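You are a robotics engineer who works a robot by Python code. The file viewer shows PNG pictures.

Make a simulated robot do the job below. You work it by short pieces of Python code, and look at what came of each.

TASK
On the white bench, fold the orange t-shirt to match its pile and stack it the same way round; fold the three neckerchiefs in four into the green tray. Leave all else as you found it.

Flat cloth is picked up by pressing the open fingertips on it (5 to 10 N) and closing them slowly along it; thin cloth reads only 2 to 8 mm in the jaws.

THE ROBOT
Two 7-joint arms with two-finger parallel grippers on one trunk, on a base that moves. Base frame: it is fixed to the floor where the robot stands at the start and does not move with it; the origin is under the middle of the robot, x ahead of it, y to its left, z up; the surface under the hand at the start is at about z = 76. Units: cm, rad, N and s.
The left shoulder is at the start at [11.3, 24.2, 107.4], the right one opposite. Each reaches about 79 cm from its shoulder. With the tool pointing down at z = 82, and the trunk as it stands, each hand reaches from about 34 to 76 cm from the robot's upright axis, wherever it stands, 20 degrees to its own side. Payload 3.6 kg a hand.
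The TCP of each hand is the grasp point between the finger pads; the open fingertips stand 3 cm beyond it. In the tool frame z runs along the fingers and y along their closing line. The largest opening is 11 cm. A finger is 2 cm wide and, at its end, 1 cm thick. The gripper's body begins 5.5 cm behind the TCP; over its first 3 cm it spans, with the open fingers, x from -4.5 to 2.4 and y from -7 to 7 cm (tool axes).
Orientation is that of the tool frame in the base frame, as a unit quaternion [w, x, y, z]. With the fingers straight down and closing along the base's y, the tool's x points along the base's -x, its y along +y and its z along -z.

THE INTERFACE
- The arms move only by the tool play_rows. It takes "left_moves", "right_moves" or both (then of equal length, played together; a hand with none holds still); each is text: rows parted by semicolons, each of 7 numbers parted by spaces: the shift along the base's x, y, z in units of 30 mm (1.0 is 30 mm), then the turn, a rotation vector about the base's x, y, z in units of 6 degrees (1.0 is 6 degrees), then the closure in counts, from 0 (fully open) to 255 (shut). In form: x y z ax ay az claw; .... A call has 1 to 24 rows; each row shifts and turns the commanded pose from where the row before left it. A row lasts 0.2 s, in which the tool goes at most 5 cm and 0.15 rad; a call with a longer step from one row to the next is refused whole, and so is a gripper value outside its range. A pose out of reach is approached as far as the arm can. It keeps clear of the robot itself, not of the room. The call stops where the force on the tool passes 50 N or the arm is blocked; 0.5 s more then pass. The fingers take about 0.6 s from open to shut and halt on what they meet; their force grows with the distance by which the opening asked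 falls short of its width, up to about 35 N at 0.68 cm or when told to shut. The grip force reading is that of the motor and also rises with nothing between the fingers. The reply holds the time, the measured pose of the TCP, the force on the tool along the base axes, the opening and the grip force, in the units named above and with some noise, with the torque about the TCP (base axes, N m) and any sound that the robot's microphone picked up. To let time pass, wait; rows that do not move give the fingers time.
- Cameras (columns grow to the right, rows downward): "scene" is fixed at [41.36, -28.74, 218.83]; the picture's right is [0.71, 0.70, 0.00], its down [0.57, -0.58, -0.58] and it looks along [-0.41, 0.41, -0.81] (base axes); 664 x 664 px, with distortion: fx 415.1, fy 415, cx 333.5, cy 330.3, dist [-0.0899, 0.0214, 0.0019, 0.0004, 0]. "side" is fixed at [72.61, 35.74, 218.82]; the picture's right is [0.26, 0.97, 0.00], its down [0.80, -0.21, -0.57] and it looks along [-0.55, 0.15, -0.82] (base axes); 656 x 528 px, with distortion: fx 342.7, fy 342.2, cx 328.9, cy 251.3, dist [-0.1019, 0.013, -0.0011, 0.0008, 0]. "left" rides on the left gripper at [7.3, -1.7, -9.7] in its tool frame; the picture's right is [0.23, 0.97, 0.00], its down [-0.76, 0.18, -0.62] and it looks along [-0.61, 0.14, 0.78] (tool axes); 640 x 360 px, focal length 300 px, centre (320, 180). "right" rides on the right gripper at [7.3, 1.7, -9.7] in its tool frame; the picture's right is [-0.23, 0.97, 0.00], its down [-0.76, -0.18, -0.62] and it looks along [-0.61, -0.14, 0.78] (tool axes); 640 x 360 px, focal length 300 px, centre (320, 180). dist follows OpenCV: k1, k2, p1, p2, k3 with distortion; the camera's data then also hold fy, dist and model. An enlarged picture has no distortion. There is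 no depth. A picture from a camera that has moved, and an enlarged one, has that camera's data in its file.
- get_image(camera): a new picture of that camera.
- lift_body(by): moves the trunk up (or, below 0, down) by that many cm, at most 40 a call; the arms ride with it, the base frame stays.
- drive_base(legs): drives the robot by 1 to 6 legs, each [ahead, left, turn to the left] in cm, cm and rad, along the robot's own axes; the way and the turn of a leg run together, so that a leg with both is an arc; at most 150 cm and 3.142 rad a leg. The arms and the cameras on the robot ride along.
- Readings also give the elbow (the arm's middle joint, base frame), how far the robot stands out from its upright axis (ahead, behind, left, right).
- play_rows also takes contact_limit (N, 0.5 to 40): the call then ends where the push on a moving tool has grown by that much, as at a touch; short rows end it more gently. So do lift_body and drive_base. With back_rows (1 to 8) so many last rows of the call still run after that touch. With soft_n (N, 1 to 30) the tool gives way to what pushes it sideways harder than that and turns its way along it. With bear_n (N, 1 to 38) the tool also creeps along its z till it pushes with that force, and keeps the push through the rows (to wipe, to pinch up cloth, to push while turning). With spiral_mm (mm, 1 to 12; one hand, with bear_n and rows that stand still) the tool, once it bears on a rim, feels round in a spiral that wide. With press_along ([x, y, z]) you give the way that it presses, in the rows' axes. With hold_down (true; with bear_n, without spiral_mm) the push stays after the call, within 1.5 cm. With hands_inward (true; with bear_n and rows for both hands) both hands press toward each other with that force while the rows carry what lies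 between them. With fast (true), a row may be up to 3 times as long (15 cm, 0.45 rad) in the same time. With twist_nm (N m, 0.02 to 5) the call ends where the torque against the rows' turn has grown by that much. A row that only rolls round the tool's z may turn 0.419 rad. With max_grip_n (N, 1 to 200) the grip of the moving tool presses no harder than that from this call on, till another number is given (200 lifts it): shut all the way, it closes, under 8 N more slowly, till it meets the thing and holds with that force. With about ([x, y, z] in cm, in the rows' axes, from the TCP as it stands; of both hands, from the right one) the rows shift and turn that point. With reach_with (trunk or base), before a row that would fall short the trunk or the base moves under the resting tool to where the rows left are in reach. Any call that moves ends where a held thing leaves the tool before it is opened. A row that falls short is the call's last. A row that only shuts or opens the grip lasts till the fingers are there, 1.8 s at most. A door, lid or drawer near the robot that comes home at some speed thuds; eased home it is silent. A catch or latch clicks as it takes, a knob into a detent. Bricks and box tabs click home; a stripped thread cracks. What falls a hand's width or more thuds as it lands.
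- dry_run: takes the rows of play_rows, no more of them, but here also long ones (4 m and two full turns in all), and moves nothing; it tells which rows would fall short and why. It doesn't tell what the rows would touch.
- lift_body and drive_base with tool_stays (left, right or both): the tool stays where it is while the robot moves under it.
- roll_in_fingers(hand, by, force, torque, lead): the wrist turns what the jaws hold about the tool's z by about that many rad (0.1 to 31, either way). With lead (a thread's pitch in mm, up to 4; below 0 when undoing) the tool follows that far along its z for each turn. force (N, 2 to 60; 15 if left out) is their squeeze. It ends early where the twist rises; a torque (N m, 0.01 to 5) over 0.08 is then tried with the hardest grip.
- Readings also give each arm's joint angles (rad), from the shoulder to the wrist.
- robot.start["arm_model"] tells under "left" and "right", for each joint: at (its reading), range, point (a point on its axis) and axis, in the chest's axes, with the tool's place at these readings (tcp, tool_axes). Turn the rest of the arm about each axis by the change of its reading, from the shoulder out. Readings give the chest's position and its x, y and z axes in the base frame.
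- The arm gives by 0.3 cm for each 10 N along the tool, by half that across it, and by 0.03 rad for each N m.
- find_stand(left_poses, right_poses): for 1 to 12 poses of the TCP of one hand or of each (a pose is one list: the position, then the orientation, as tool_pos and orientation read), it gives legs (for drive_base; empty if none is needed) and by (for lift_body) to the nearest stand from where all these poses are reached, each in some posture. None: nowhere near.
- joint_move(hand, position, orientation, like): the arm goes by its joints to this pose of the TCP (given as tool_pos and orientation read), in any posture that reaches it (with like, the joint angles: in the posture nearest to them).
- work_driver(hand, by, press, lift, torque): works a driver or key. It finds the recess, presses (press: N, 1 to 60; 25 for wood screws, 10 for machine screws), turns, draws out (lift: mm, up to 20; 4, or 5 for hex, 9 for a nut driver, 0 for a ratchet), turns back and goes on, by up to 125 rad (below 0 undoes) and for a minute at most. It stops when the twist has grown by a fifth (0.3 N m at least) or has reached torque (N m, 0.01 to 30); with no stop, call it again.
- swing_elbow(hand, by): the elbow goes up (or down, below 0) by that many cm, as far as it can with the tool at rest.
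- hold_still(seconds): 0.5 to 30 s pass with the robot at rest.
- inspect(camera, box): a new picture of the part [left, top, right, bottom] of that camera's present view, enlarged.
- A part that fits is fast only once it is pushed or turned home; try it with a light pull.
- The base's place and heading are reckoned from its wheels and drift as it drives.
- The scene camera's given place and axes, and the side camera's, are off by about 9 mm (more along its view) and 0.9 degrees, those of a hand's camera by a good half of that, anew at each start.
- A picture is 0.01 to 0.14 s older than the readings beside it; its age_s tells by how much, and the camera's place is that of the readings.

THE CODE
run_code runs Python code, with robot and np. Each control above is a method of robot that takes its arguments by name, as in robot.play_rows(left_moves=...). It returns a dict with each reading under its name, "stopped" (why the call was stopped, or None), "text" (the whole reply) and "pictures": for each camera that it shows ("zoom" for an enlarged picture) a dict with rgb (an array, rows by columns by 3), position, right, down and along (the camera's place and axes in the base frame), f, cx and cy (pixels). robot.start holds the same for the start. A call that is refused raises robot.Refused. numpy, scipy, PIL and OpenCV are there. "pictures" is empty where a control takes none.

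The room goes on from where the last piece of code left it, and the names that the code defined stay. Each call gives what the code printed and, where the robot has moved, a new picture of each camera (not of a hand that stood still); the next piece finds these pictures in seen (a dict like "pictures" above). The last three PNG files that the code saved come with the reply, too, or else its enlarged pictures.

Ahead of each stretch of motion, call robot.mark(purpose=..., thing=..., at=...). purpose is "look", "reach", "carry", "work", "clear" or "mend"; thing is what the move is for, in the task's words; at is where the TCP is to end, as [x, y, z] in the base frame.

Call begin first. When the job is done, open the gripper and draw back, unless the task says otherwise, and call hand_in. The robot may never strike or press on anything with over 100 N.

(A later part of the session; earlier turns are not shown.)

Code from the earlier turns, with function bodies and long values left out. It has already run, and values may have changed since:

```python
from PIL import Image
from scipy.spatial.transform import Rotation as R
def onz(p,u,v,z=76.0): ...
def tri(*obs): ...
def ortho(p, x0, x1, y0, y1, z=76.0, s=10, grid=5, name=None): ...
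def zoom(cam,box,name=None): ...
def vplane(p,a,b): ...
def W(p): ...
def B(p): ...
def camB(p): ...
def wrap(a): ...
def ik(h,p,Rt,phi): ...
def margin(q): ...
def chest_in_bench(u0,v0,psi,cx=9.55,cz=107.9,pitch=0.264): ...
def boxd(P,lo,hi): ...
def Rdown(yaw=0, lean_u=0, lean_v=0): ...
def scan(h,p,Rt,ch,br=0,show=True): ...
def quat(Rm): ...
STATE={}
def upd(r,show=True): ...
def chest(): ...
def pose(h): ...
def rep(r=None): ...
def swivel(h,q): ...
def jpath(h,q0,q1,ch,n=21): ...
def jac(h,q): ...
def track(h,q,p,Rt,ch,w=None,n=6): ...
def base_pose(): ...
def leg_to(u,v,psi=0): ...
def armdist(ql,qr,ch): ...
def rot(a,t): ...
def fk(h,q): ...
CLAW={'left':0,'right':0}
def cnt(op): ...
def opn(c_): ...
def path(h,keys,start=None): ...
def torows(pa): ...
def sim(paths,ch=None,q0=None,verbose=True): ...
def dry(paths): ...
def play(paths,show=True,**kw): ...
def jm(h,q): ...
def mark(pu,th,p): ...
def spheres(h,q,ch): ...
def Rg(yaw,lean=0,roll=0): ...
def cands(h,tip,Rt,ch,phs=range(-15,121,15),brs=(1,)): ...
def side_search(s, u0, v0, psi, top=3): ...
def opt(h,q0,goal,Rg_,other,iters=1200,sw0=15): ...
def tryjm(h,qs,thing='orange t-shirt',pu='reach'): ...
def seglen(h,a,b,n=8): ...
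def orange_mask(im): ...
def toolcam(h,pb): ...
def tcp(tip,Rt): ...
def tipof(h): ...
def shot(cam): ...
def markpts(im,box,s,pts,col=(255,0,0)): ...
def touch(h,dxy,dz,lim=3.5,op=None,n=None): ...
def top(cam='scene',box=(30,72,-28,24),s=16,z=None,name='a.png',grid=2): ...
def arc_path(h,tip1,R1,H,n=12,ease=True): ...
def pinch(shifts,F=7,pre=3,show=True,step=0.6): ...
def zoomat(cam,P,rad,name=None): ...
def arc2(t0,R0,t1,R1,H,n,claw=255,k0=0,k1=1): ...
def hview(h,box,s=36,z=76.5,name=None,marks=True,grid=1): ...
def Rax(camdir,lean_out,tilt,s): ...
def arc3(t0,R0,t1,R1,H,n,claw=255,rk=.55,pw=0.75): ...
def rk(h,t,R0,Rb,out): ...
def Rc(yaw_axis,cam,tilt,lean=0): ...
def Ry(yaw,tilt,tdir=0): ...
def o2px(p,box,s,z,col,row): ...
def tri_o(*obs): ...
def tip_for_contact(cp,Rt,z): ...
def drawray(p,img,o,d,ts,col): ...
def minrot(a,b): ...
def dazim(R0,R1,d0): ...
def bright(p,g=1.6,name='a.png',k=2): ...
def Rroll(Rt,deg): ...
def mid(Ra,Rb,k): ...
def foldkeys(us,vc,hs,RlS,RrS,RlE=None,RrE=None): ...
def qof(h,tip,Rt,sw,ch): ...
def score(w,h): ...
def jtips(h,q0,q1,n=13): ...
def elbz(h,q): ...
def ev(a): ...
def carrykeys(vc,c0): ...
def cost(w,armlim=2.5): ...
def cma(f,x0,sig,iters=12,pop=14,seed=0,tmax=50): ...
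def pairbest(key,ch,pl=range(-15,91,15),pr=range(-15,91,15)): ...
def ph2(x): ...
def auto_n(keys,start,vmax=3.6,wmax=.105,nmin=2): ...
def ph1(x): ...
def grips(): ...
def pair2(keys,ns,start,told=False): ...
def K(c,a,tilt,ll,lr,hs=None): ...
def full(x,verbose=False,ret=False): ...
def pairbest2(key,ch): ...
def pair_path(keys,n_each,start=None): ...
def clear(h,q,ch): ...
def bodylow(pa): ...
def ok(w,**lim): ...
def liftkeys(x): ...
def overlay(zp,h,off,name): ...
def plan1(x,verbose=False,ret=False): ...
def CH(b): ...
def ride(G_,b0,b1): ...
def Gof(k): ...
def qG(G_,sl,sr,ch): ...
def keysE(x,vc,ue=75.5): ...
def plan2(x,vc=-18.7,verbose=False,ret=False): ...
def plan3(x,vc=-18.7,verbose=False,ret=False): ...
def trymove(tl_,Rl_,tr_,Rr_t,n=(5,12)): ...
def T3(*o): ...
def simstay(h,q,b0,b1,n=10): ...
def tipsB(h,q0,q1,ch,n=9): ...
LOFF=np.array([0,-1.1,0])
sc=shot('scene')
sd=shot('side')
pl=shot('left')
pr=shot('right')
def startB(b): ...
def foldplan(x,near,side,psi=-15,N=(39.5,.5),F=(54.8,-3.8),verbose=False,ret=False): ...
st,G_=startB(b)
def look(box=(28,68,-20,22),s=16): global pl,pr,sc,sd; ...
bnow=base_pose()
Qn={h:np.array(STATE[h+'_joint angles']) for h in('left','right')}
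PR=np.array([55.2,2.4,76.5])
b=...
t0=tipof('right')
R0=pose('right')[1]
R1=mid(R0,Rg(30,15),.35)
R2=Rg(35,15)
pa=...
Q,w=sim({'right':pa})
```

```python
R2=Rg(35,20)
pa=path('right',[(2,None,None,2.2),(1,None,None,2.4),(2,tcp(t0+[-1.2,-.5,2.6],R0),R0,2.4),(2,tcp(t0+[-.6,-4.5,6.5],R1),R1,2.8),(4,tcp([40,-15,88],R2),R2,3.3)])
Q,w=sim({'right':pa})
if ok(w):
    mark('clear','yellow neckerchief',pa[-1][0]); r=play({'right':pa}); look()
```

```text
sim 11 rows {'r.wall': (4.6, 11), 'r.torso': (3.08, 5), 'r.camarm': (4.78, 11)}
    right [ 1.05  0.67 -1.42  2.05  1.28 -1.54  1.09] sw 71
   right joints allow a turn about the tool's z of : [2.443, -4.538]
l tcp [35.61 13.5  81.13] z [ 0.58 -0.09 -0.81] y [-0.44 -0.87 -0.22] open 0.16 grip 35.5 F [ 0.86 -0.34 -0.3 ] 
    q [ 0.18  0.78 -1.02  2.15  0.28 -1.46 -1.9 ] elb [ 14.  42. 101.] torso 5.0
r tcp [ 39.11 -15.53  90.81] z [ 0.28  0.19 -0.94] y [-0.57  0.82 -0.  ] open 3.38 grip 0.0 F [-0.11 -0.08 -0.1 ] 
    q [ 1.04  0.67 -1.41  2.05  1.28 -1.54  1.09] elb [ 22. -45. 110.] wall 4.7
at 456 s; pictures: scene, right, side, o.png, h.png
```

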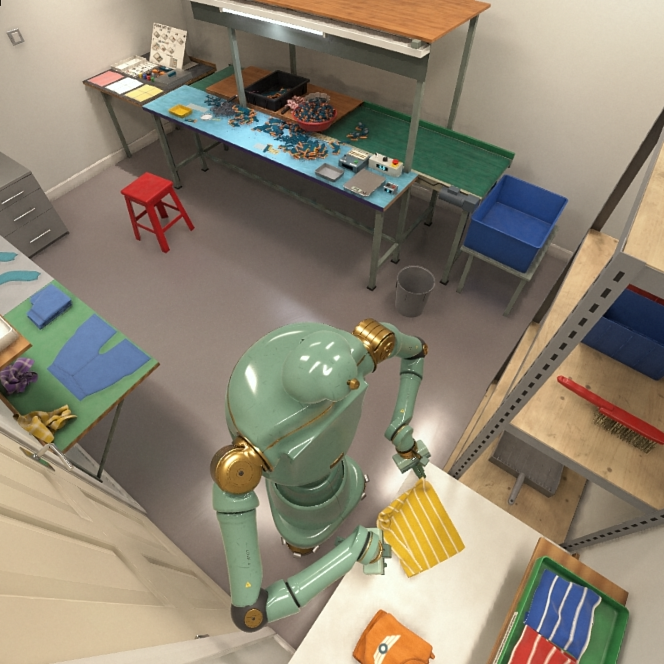

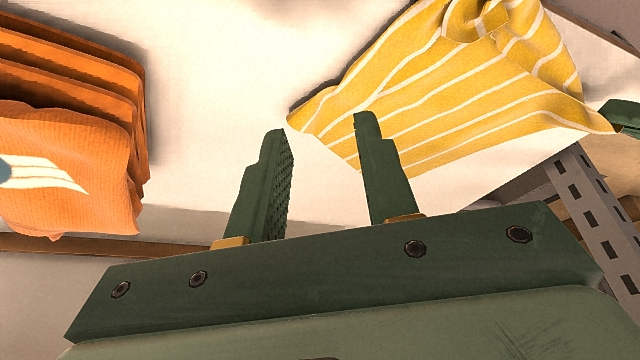

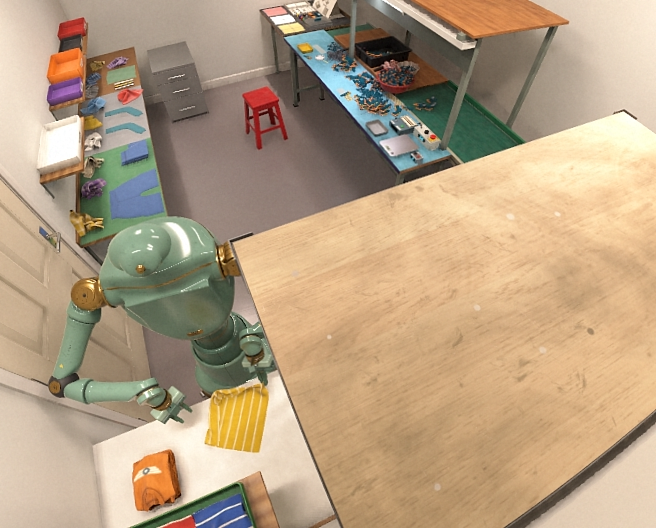

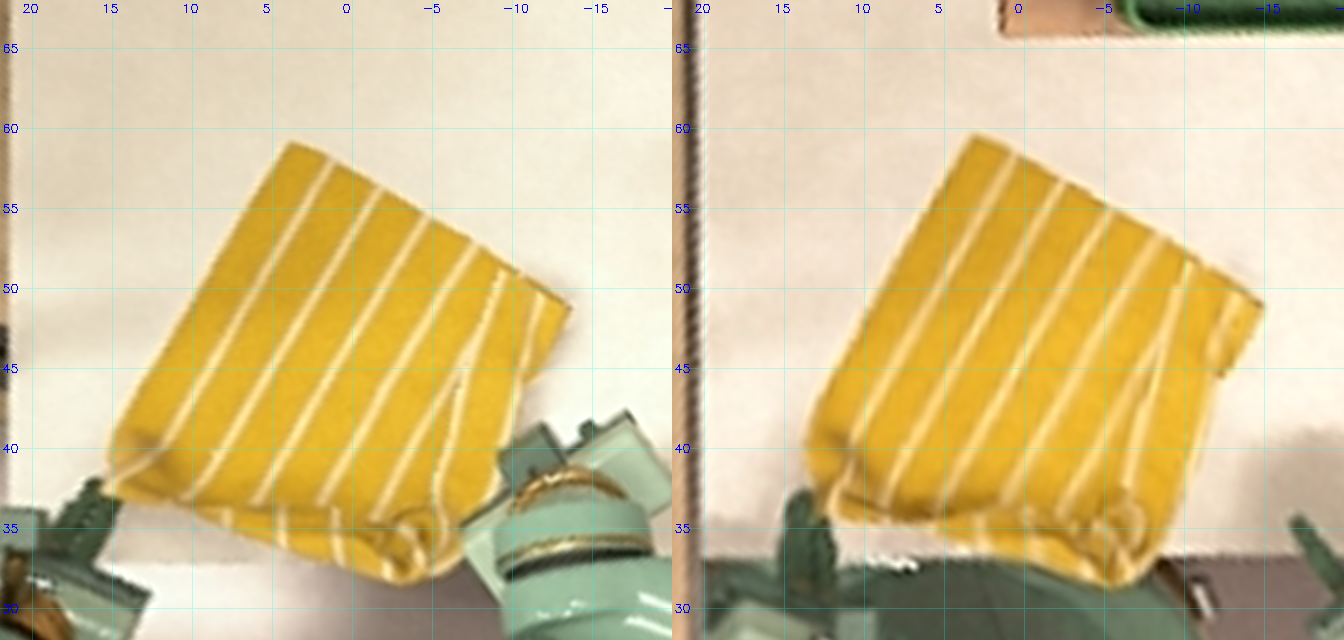

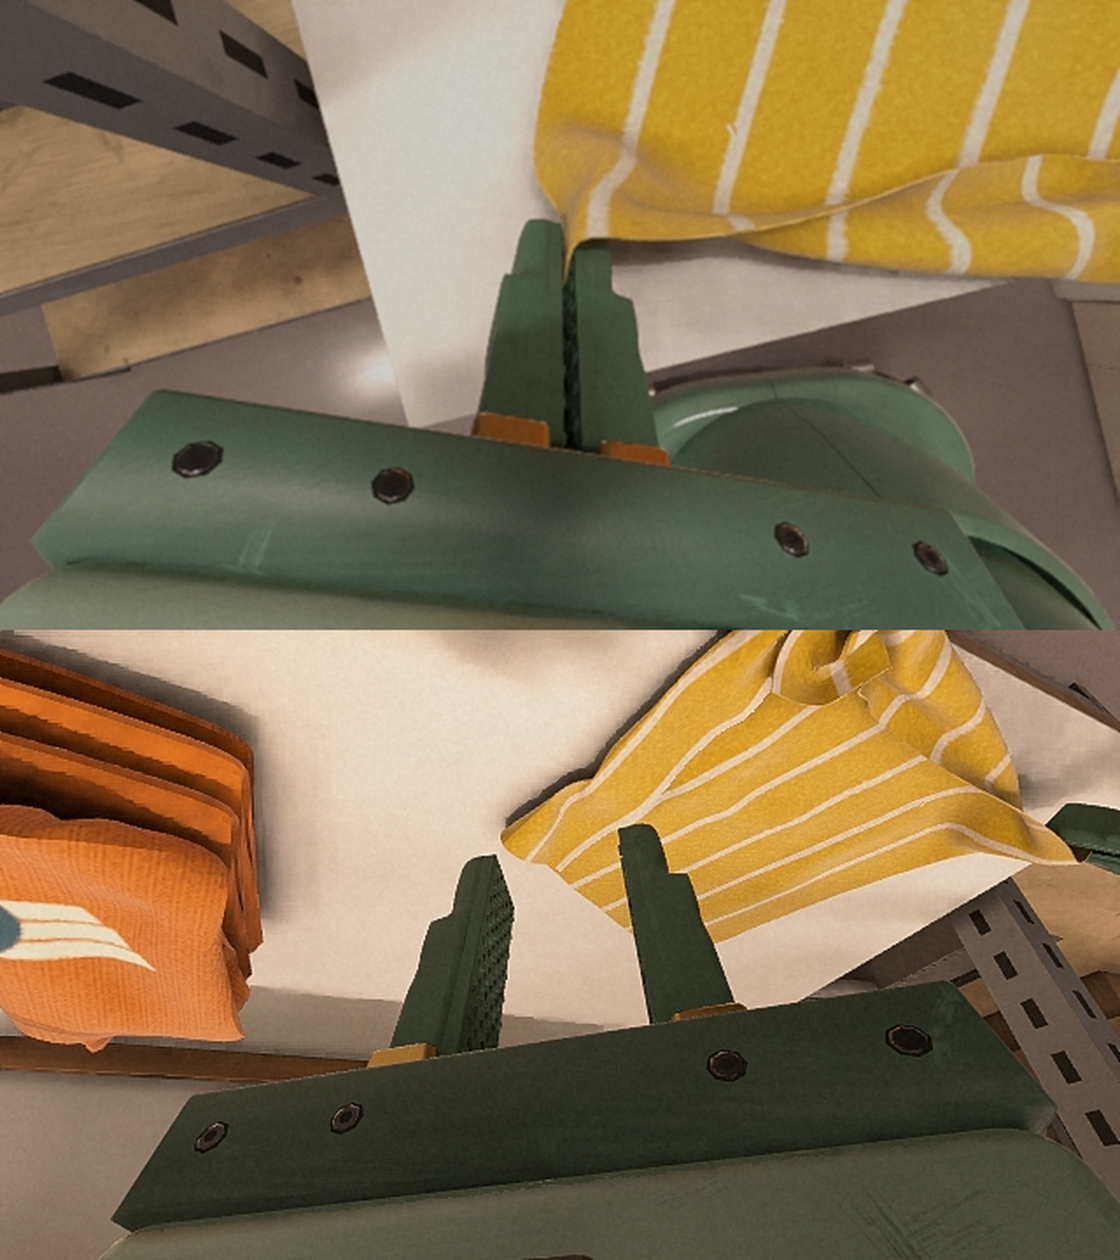

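```python
z=robot.inspect(camera='right',box=[270,0,470,130])['pictures']['zoom']['rgb']; Image.fromarray(z).resize((1200,780),Image.LANCZOS).save('z1.png')
z=robot.inspect(camera='right',box=[410,0,600,110])['pictures']['zoom']['rgb']; Image.fromarray(z).resize((1200,695),Image.LANCZOS).save('z2.png')
zoomat('scene',[43,-5,77],13,'z3.png')
```

```text
at 456 s; pictures: z1.png, z2.png, z3.png
```

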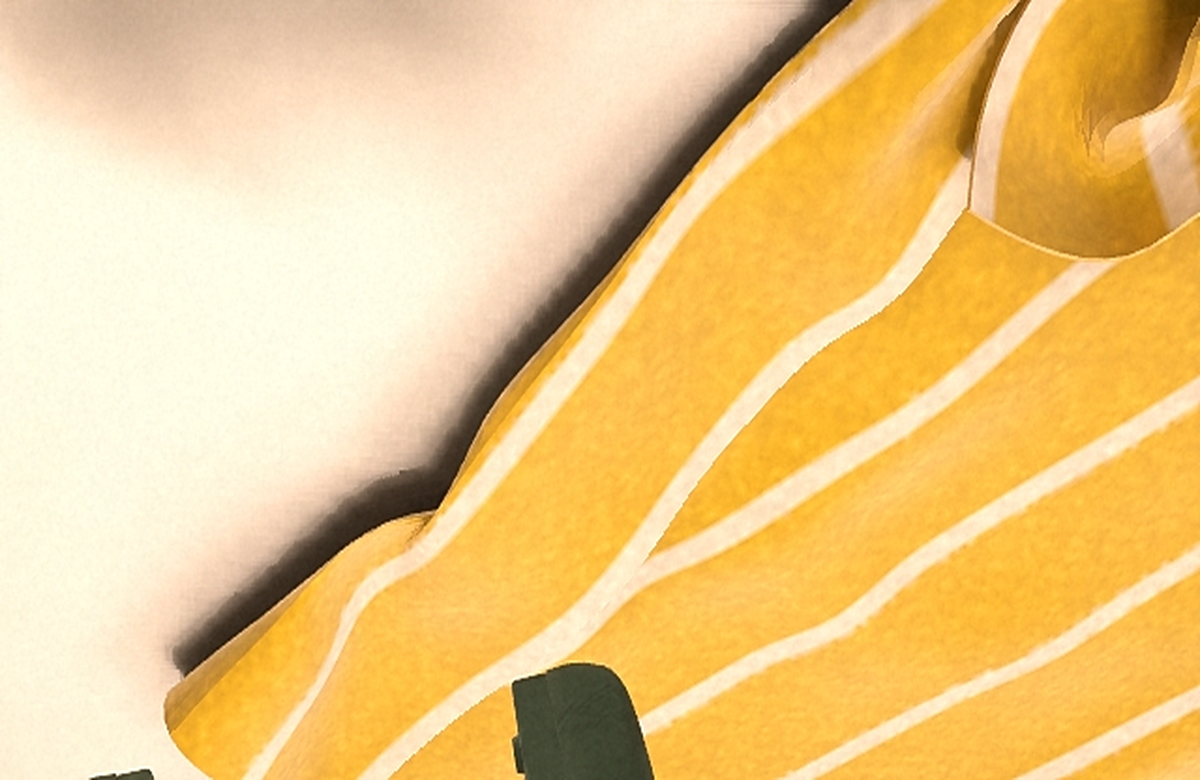

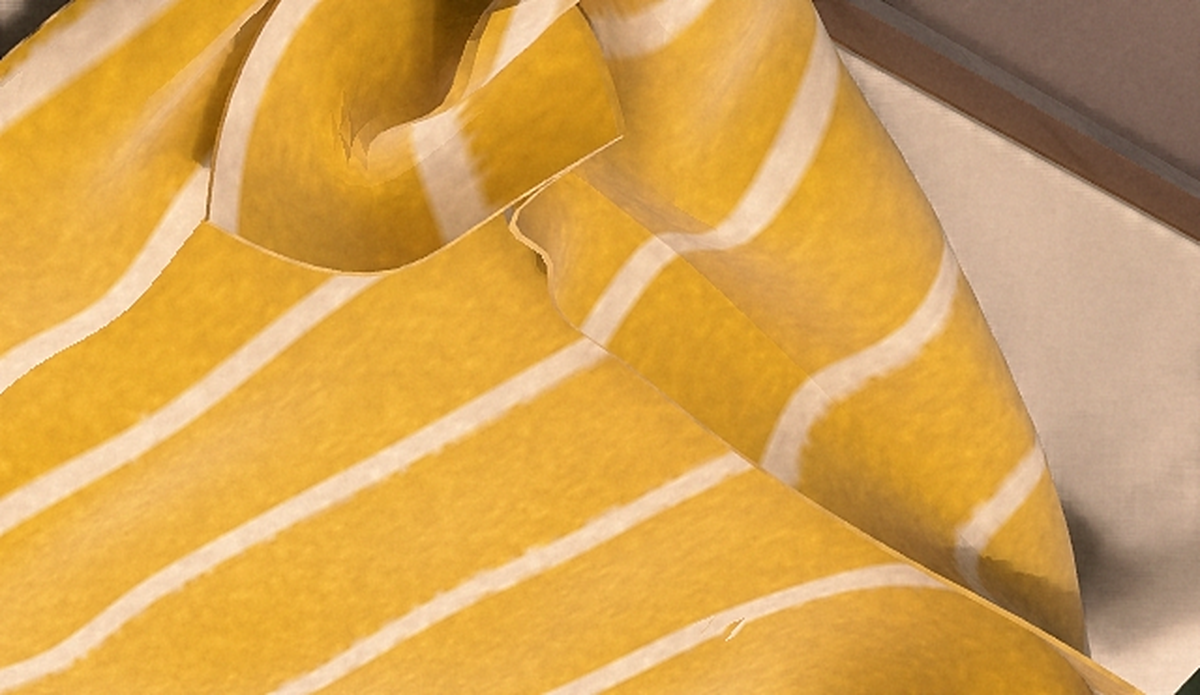

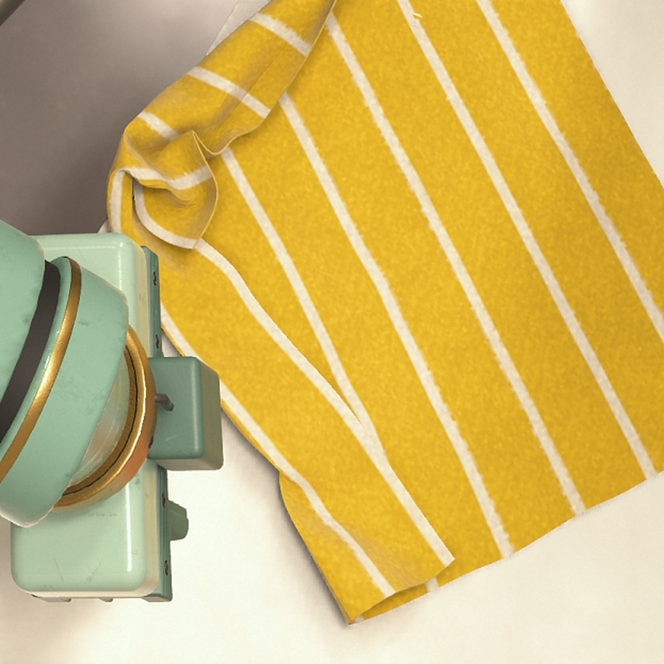

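```python
bnow=base_pose(); Qn={h:np.array(STATE[h+'_joint angles']) for h in('left','right')}
b=(2.5,-1,.15); ql,cl=simstay('left',Qn['left'],bnow,b); print(ql,cl,armdist(ql,Qn['right'],CH(b)),{k:round(float(v),1) for k,v in clear('right',Qn['right'],CH(b)).items() if v<8})
# far-left corner from the fixed cameras
def cornerview(cam,P,rad,name):
    p=zoomat(cam,P,rad,None)
    return p
mark('reach','yellow neckerchief',[45,-4,90])
r=upd(robot.drive_base(legs=[leg_to(*b)],tool_stays='left')); print(base_pose(),tipof('left'),tipof('right'))
zs=zoomat('scene',[54,1,76.5],9,'z3.png'); zd=zoomat('side',[54,1,76.5],9,'z3.png')
box=(48,62,-6,9); Image.fromarray(np.hstack([ortho(zs,*box,z=76.5,s=40,grid=1),ortho(zd,*box,z=76.5,s=40,grid=1)])).save('o.png')
```

```text
[ 0.32  0.58 -1.16  2.06  0.33 -1.44 -2.12] {'torso': 4.0} 11.154550545802609 {'camarm': 4.7}
l tcp [35.73 13.5  81.05] z [ 0.59 -0.09 -0.81] y [-0.44 -0.87 -0.23] open 0.16 grip 35.2 F [ 0.59 -0.09 -0.5 ] 
    q [ 0.33  0.58 -1.16  2.06  0.33 -1.45 -2.12] elb [ 9. 40. 98.] torso 4.0
r tcp [44.58 -4.09 90.78] z [ 0.22  0.26 -0.94] y [-0.77  0.63 -0.  ] open 3.38 grip 0.1 F [ 0.2  -0.03  0.  ] 
    q [ 1.04  0.67 -1.41  2.05  1.28 -1.55  1.09] elb [ 36. -38. 110.] camarm 4.7
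(np.float64(2.5569311763654516), np.float64(-0.8551625338673272), np.float64(0.152175038068516)) [37.49 13.24 78.63] [45.24 -3.31 87.96]
at 459 s; pictures: scene, right, side, z3.png, o.png
```

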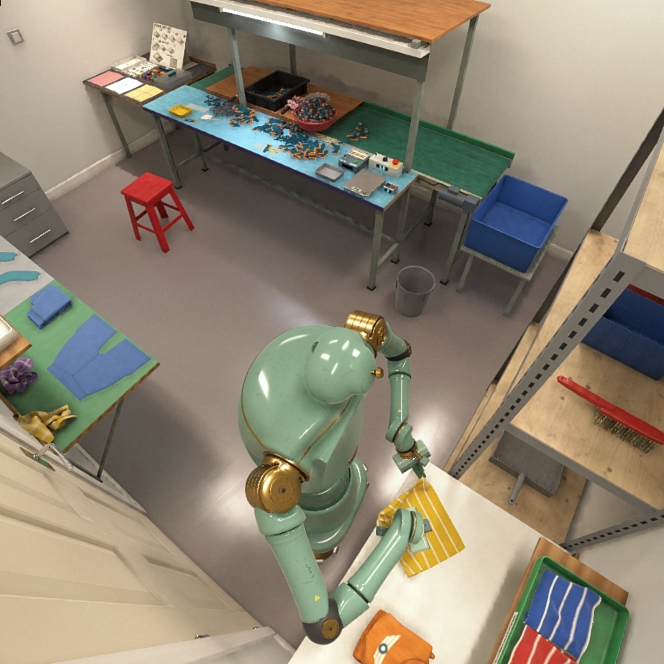

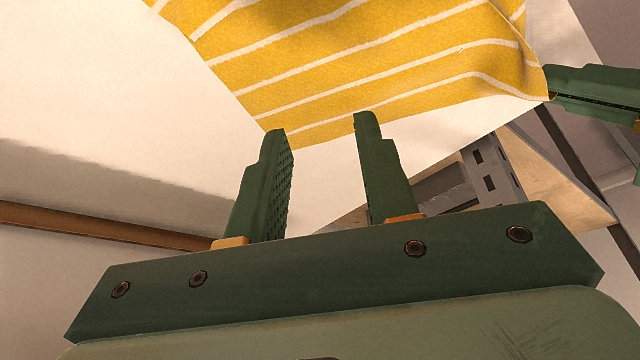

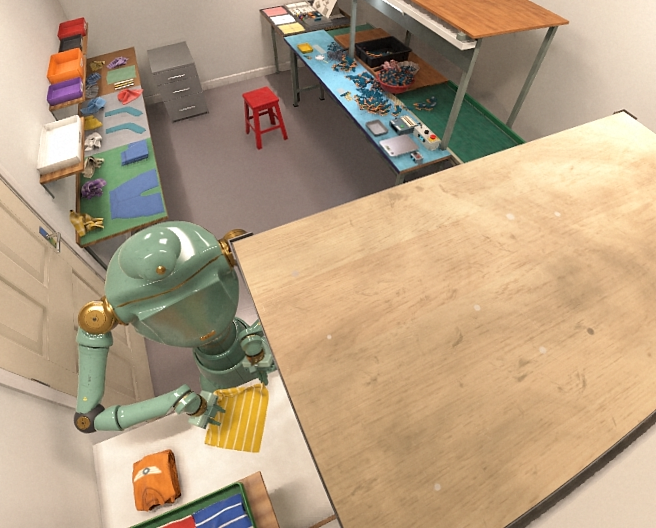

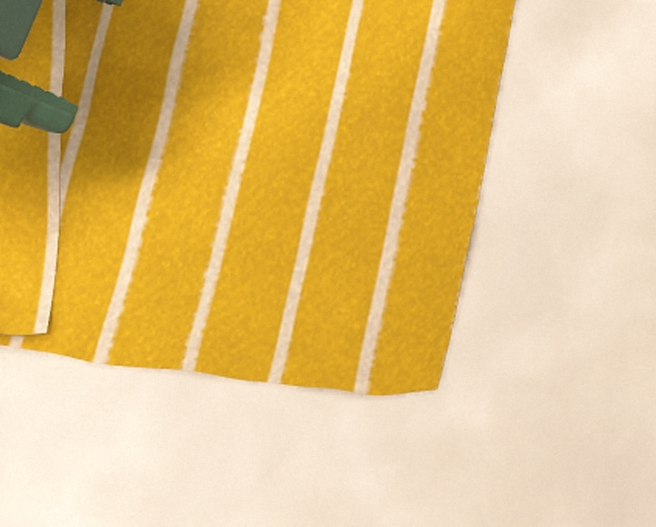

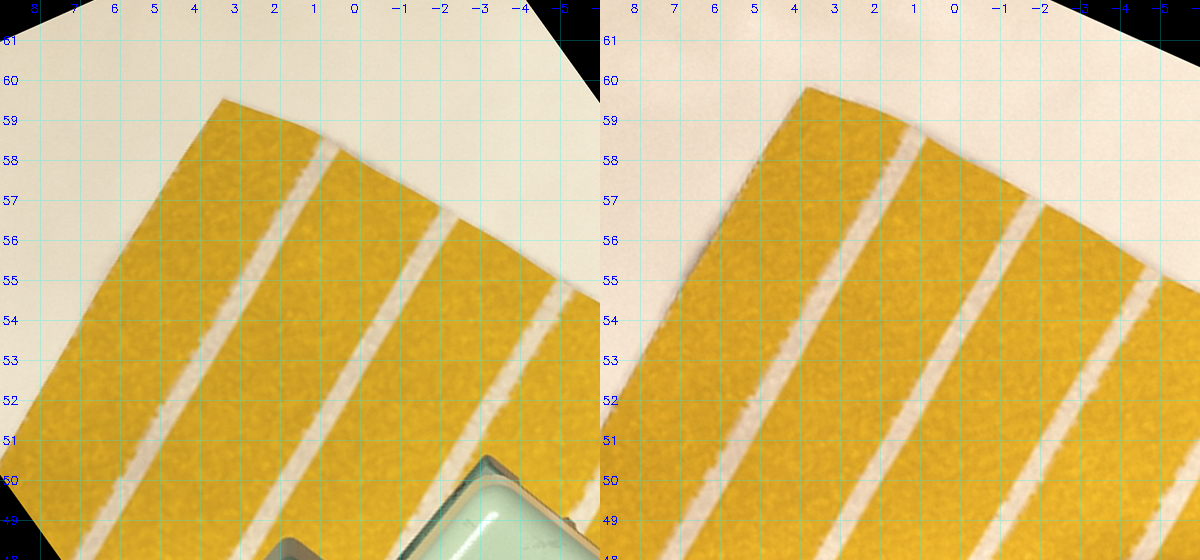

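```python
ch=chest(); Rp=Rg(150,12); cp=np.array([56.6,2.1]); tr=tip_for_contact(cp,Rp,76.5); print(tr)
qn=np.array(STATE['right_joint angles']); qL=np.array(STATE['left_joint angles'])
for sw in (40,50,60):
    q=qof('right',tr+[-1,-.6,4.5],Rp,sw,ch); q2=qof('right',tr,Rp,sw,ch); print(sw,q,q2,jpath('right',qn,q,ch),armdist(qL,q,ch))
q=qof('right',tr+[-1,-.6,4.5],Rp,50,ch); print(jtips('right',qn,q).round(1))
```

```text
[57.45  1.61 76.71]
40 [ 0.91  0.06 -1.02  1.13  1.11 -1.92 -1.01] [ 0.92 -0.02 -1.05  0.87  0.98 -1.68 -1.17] (np.float64(3.0), np.float64(84.2), {'post': 14.3, 'rackshelf': 21.9, 'wall': 12.5, 'shelf': 11.1, 'table': 12.6, 'torso': 6.0, 'camarm': 2.9, 'pile': 14.7, 'back': 28.2}) 13.277898000925095
50 [ 0.99  0.1  -1.18  1.13  1.22 -1.85 -0.96] [ 0.98  0.01 -1.2   0.87  1.1  -1.62 -1.12] (np.float64(1.8), np.float64(84.2), {'post': 14.3, 'rackshelf': 21.9, 'wall': 12.5, 'shelf': 11.1, 'table': 12.6, 'torso': 7.1, 'camarm': 3.0, 'pile': 15.2, 'back': 28.2}) 13.278176769279046
60 [ 1.08  0.13 -1.34  1.13  1.32 -1.76 -0.93] [ 1.05  0.03 -1.37  0.87  1.22 -1.56 -1.09] (np.float64(0.8), np.float64(84.2), {'post': 14.3, 'rackshelf': 21.9, 'wall': 12.5, 'shelf': 11.1, 'table': 12.6, 'torso': 7.9, 'camarm': 3.1, 'pile': 15.9, 'back': 28.2}) 13.278364171639474
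[[45.2 -3.4 88. ]
 [47.  -2.8 87.5]
 [48.8 -2.3 86.9]
 [50.3 -1.8 86.5]
 [51.7 -1.4 86. ]
 [53.  -1.  85.5]
 [54.  -0.6 84.9]
 [54.9 -0.3 84.4]
 [55.6 -0.  83.8]
 [56.1  0.3 83.2]
 [56.4  0.5 82.6]
 [56.5  0.8 81.9]
 [56.4  1.  81.3]]
at 459 s; pictures: none, as the robot has not moved
```

```python
q=qof('right',tr+[-1,-.6,4.5],Rp,57,ch)
r=tryjm('right',[q],thing='yellow neckerchief',pu='reach')
pb=hview('right',(50,63,-5,8),s=50,name='hv.png'); print(tipof('right'))
```

```text
l tcp [35.7  13.49 81.08] z [ 0.59 -0.09 -0.81] y [-0.44 -0.87 -0.23] open 0.16 grip 35.2 F [ 0.49 -0.08 -0.4 ] 
    q [ 0.33  0.58 -1.16  2.06  0.33 -1.45 -2.12] elb [ 9. 40. 98.] torso 4.0
r tcp [55.85  1.33 84.24] z [ 0.18 -0.11 -0.98] y [-0.5  -0.87  0.  ] open 3.38 grip 0.0 F [ 0.15 -0.33 -0.3 ] 
    q [ 1.05  0.12 -1.28  1.13  1.29 -1.8  -0.94] elb [ 37. -21. 107.] camarm 5.4
accepted [ 1.05  0.12 -1.29  1.13  1.29 -1.79 -0.94] 461.2
[56.38  1.01 81.3 ]
at 461 s; pictures: scene, right, side, hv.png
```

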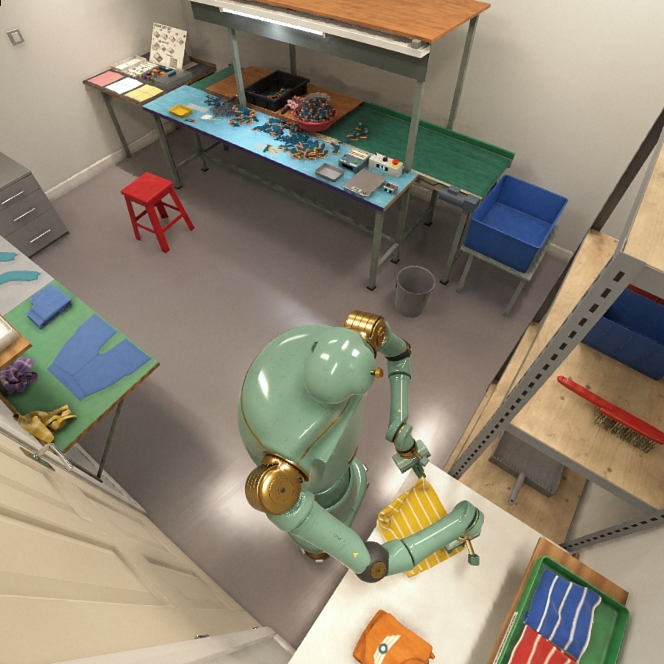

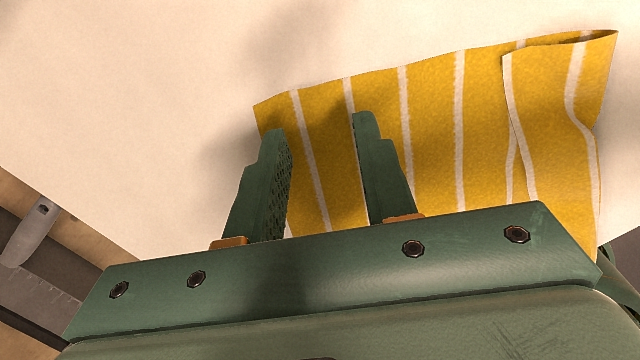

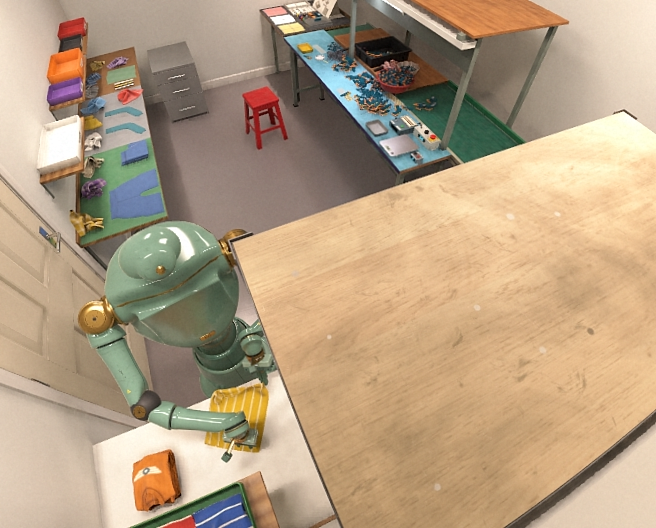

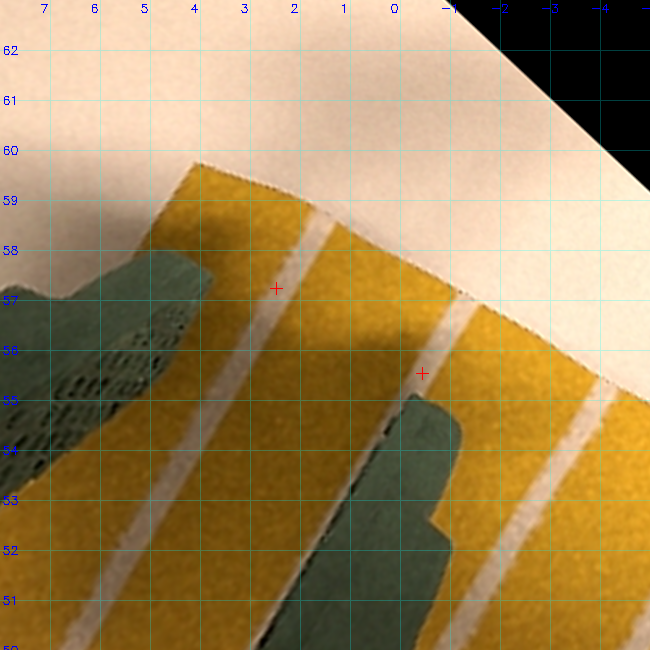

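```python
cp=np.array([56.75,2.7]); tr=tip_for_contact(cp,Rp,76.5); ch=chest(); bnow=base_pose()
qR=track('right',np.array(STATE['right_joint angles']),tcp(tr,Rp),Rp,ch); qL=np.array(STATE['left_joint angles']); print(tr,qR)
tl0=tipof('left'); RL0=pose('left')[1]; print(np.linalg.norm(tl0-LOFF-tr))
def HK(c,a,hs,dz,du,tl,tr_,ll,lr):
    """true tips of both hands: centre c (right-hand level), edge yaw a; left is dz higher and du further"""
    e=np.array(ev(a)); d=np.array([np.cos(np.radians(a)),np.sin(np.radians(a)),0]); c=np.array(c,float)
    return c+e*hs+[0,0,dz]+d*du+LOFF, c-e*hs, Rc(a,-1,tl,ll), Rc(a,-1,tr_,lr)
def hpaths(keys,start,vmax=3.4,wmax=.11,ns=None,op=None):
    prev=start; kl=[];kr=[]
    for i,k in enumerate(keys):
        d=max(np.linalg.norm(tcp(k[j],k[2+j])-tcp(prev[j],prev[2+j])) for j in(0,1)); a=max(R.from_matrix(k[j]@prev[j].T).magnitude() for j in(2,3))
        n=max(2,int(np.ceil(max(d/vmax,a/wmax)))) if ns is None else ns[i]
        o=(None,None) if op is None else op[i]
        kl.append((n,tcp(k[0],k[2]),k[2],o[0])); kr.append((n,tcp(k[1],k[3]),k[3],o[1])); prev=k
    return {'left':path('left',kl,(tcp(start[0],start[2]),start[2],CLAW['left'])),'right':path('right',kr,(tcp(start[1],start[3]),start[3],CLAW['right']))}
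def hangkeys(x):
    xe,vc,a,t1,ll,lr,t2,t3=x; hs=11.3; d=np.array([np.cos(np.radians(a)),np.sin(np.radians(a)),0]); C=lambda s,h:np.array([xe,vc,76.5+h])+d*s
    up=[HK([48.5,4.5,84],50,hs,2.5,0,13,3,-34,-10),HK([(48.5+xe)/2,(4.5+vc)/2,95],(50+a)/2,hs,3,0,(13+t1)/2,t1/2,(ll-34)/2,(lr-10)/2),HK(C(2,25),a,hs,3,0,t1,t1,ll,lr)]
    lay=[HK(C(-2,21),a,hs,3,0,t1*.8,t1*.8,ll,lr),HK(C(-7,16.5),a,hs,3,0,t2,t2,ll,lr),HK(C(-12,10),a,hs,3,0,t2,t2,ll,lr),HK(C(-7,6.5),a,hs,2,2,t3,t3,ll,lr),HK(C(-3,1),a,hs,.5,2.7,t3,t3,ll,lr)]
    return up,lay
S0=(tl0,tr,RL0,Rp)
def fh(x,verbose=False):
    up,lay=hangkeys(x); pp=hpaths(up+lay,S0,vmax=4.5,wmax=.14); Q,w=sim(pp,ch=ch,q0={'left':qL,'right':qR},verbose=verbose)
    return cost(w)+.004*x[2]**2+.002*(x[4]+34)**2+.002*(x[5]+5)**2+.001*(x[7]-25)**2+.01*(x[0]-57)**2+.01*(x[1]+4)**2+.001*x[6]**2
print(fh([57,-4,0,35,-30,0,15,25],True))
best,m,s=cma(fh,[57,-4,0,35,-30,0,15,25],[2,2,5,8,6,6,8,6],iters=10,pop=12,tmax=45); print(best); fh(best[1],True)
```

```text
[57.6   2.21 76.71] [ 1.03 -0.01 -1.3   0.82  1.17 -1.57 -1.12]
23.586566048989276
sim 20 rows {'l.post': (-2.51, 11), 'l.rackshelf': (-0.07, 10), 'l.torso': (4.98, 1), 'l.jl': (-1.12, 20), 'r.camarm': (0.85, 14), 'r.pile': (2.28, 20)}
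    left [ 0.81  0.23 -1.08  1.14  1.26 -0.91 -4.12] sw 48
    right [ 0.69  0.68 -1.16  1.71  0.83 -1.45  0.03] sw 67
702.4129
(np.float64(3.9653154032488187), array([ 55.34,   2.42,  21.45,  44.65, -17.32,   0.25,  23.79,  40.4 ]))
sim 20 rows {'l.post': (4.37, 9), 'l.table': (3.89, 20), 'l.torso': (4.98, 1), 'r.table': (3.76, 20), 'r.camarm': (3.08, 13), 'r.pile': (3.3, 20)}
    left [ 0.75  0.42 -1.42  1.63  0.33 -1.23 -2.77] sw 55
    right [ 0.58  0.61 -1.09  1.64  0.45 -1.02 -0.39] sw 60
at 461 s; pictures: none, as the robot has not moved
```

```python
def hangkeys(x):
    xe,vc,a,tl1,tr1,ll,lr,tl3,tr3,ll3,lr3=x; hs=11.3; d=np.array([np.cos(np.radians(a)),np.sin(np.radians(a)),0]); C=lambda s,h:np.array([xe,vc,76.5+h])+d*s
    m=C(0,0); up=[HK([48,5.5,84],(a+180)/4,hs,2.5,0,13,3,-34,-10),HK([(48+m[0])/2,(5.5+m[1])/2,95],(60+a)/2,hs,3,0,(13+tl1)/2,tr1/2,(ll-34)/2,(lr-10)/2),HK(C(2,25),a,hs,3,0,tl1,tr1,ll,lr)]
    f=lambda k:(tl1+(tl3-tl1)*k,tr1+(tr3-tr1)*k,ll+(ll3-ll)*k,lr+(lr3-lr)*k)
    lay=[HK(C(-2,21),a,hs,3,0,*f(.25)),HK(C(-7,16.5),a,hs,3,0,*f(.5)),HK(C(-12,10),a,hs,3,0,*f(.8)),HK(C(-7,6.5),a,hs,2,2,*f(1)),HK(C(-3,1),a,hs,.5,2.7,*f(1))]
    return up,lay
def fh(x,verbose=False):
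    up,lay=hangkeys(x); pp=hpaths(up+lay,S0,vmax=4.5,wmax=.14); Q,w=sim(pp,ch=ch,q0={'left':qL,'right':qR},verbose=verbose)
    a=np.radians(x[2]); umin=x[0]-13*np.cos(a)-13.1*np.sin(a)
    return cost(w)+max(0,36-umin)**2+.002*(x[5]+34)**2+.002*(x[9]+34)**2+.002*(x[6]+8)**2+.002*(x[10]+8)**2+.004*max(0,x[7]-0)**2+.003*(x[8]-22)**2+.0005*(x[3]-x[7])**2+.0005*(x[4]-x[8])**2
for x0 in ([55,0,38,25,25,-30,-5,5,22,-30,-5],):
    print(fh(x0,True))
    best,m,s=cma(fh,x0,[1.5,2.5,6,8,8,6,6,6,5,6,6],iters=16,pop=14,tmax=70); print(best); fh(best[1],True)
```

```text
sim 18 rows {'l.post': (3.27, 18), 'l.torso': (4.34, 1), 'l.jl': (0.07, 18), 'r.shelf': (3.35, 8), 'r.camarm': (4.33, 8), 'r.pile': (4.97, 18)}
    left [ 0.59  0.36 -1.03  1.61  0.92 -1.23 -2.93] sw 41
    right [ 0.76  0.52 -1.03  1.41  1.   -1.28 -0.94] sw 59
3.017399999999999
(np.float64(0.1542729945226934), array([ 55.68,  -2.79,  41.85,   6.53,  23.86, -34.99,  -9.96,   0.02,  18.03, -32.03,  -5.62]))
sim 18 rows {'l.post': (4.14, 8), 'l.rackshelf': (4.48, 8), 'l.torso': (4.21, 1), 'l.jl': (0.14, 18), 'r.shelf': (2.61, 8), 'r.camarm': (4.57, 6), 'r.pile': (4.13, 18)}
    left [ 0.58  0.29 -1.01  1.56  0.92 -1.22 -2.86] sw 35
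    right [ 0.8   0.53 -1.01  1.32  1.11 -1.32 -1.09] sw 62
at 461 s; pictures: none, as the robot has not moved
```

```python
XH=best[1].copy()
pa=path('right',[(3,tcp(tr+[0,0,.7],Rp),Rp,3.0)]); Q,w=sim({'right':pa})
if ok(w):
    mark('reach','yellow neckerchief',tcp(tr,Rp)); r=play({'right':pa},show=False)
    pb=shot('right'); Image.fromarray(pb['rgb']).resize((1280,720),Image.LANCZOS).save('h0.png'); print(tipof('right'),STATE['right_opening'])
    hview('right',(52,62,-3,7),s=60,name='hv.png')
```

```text
sim 3 rows {}
    right [ 1.04  0.   -1.31  0.85  1.19 -1.6  -1.1 ] sw 56
[57.53  2.22 77.39] 3.1
at 462 s; pictures: scene, right, side, h0.png, hv.png
```

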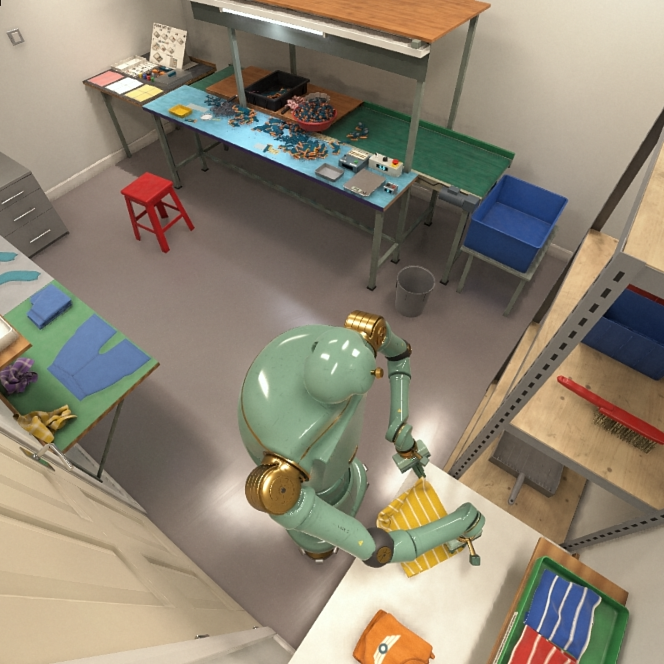

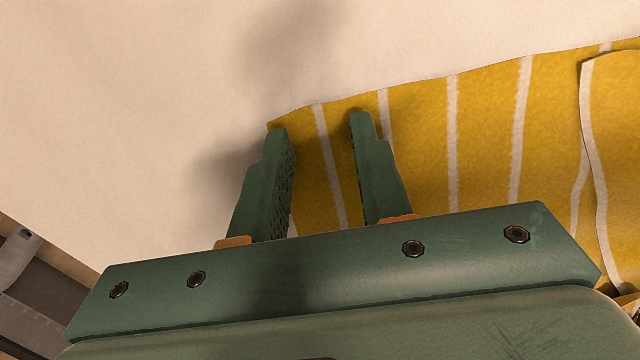

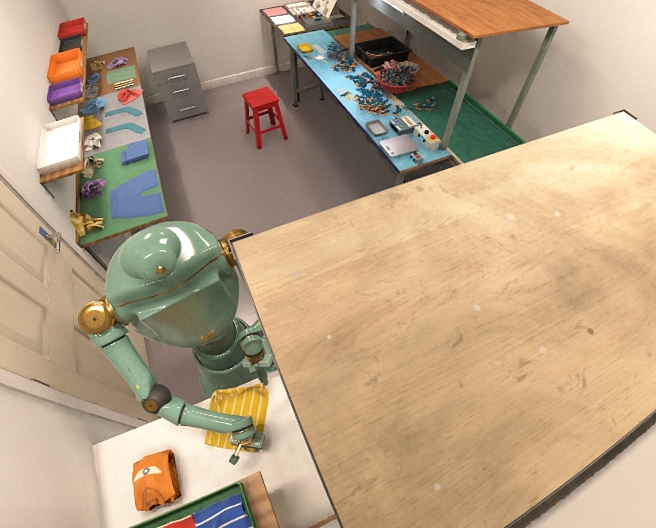

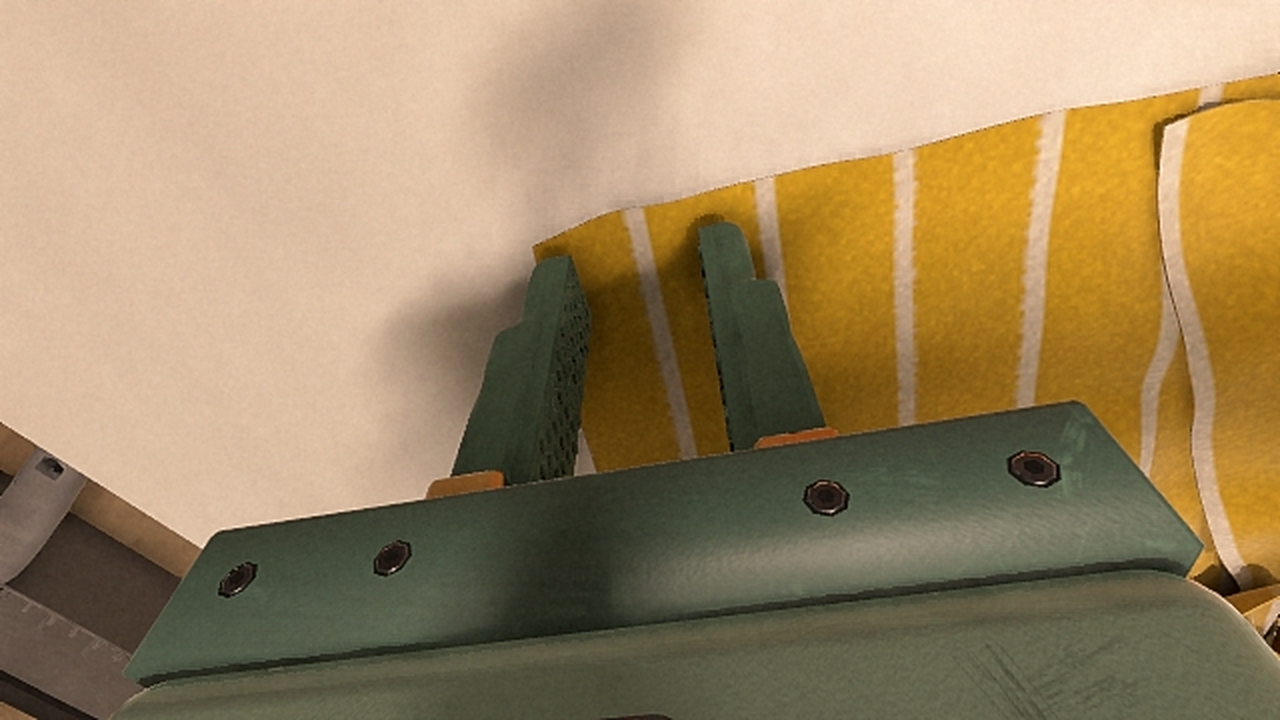

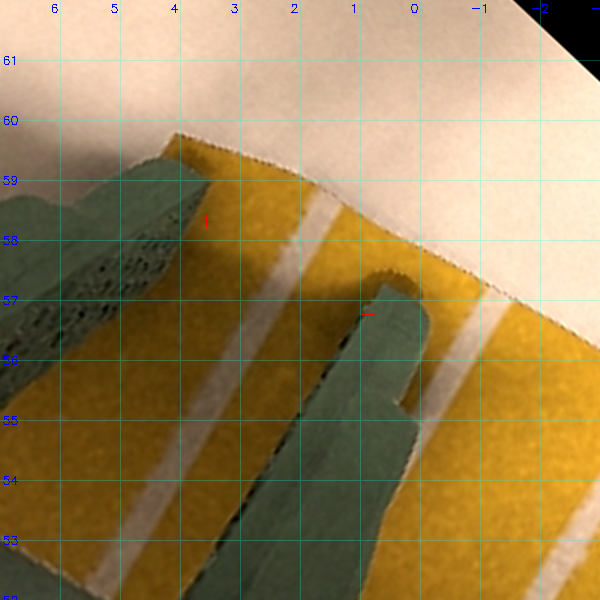

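```python
mark('work','yellow neckerchief',tcp(tr,Rp))
r=pinch({'right':-.6*np.array([.5,.866,0])},F=8,pre=4,step=.55)
z=robot.inspect(camera='right',box=[220,60,420,200])['pictures']['zoom']['rgb']; Image.fromarray(z).resize((1000,700),Image.LANCZOS).save('z1.png'); print(tipof('right'))
```

```text
left_mean force : [0.73, -0.08, -0.41]
   right_mean force : [0.39, 1.27, 8.33]
   right joints allow a turn about the tool's z of : [4.538, -1.92]
l tcp [35.66 13.48 81.08] z [ 0.59 -0.09 -0.81] y [-0.44 -0.87 -0.23] open 0.16 grip 34.9 F [ 0.58 -0.19 -0.4 ] 
    q [ 0.33  0.58 -1.16  2.06  0.33 -1.45 -2.12] elb [ 9. 40. 98.] torso 4.0
r tcp [56.73  1.94 79.46] z [ 0.19 -0.1  -0.98] y [-0.5  -0.87 -0.01] open 0.16 grip 35.0 F [0.43 1.45 7.4 ] 
    q [ 1.02  0.03 -1.31  0.89  1.16 -1.57 -1.1 ] elb [ 36. -18. 106.] torso 5.9
[57.3   1.65 76.53]
at 465 s; pictures: scene, right, side, z1.png
```

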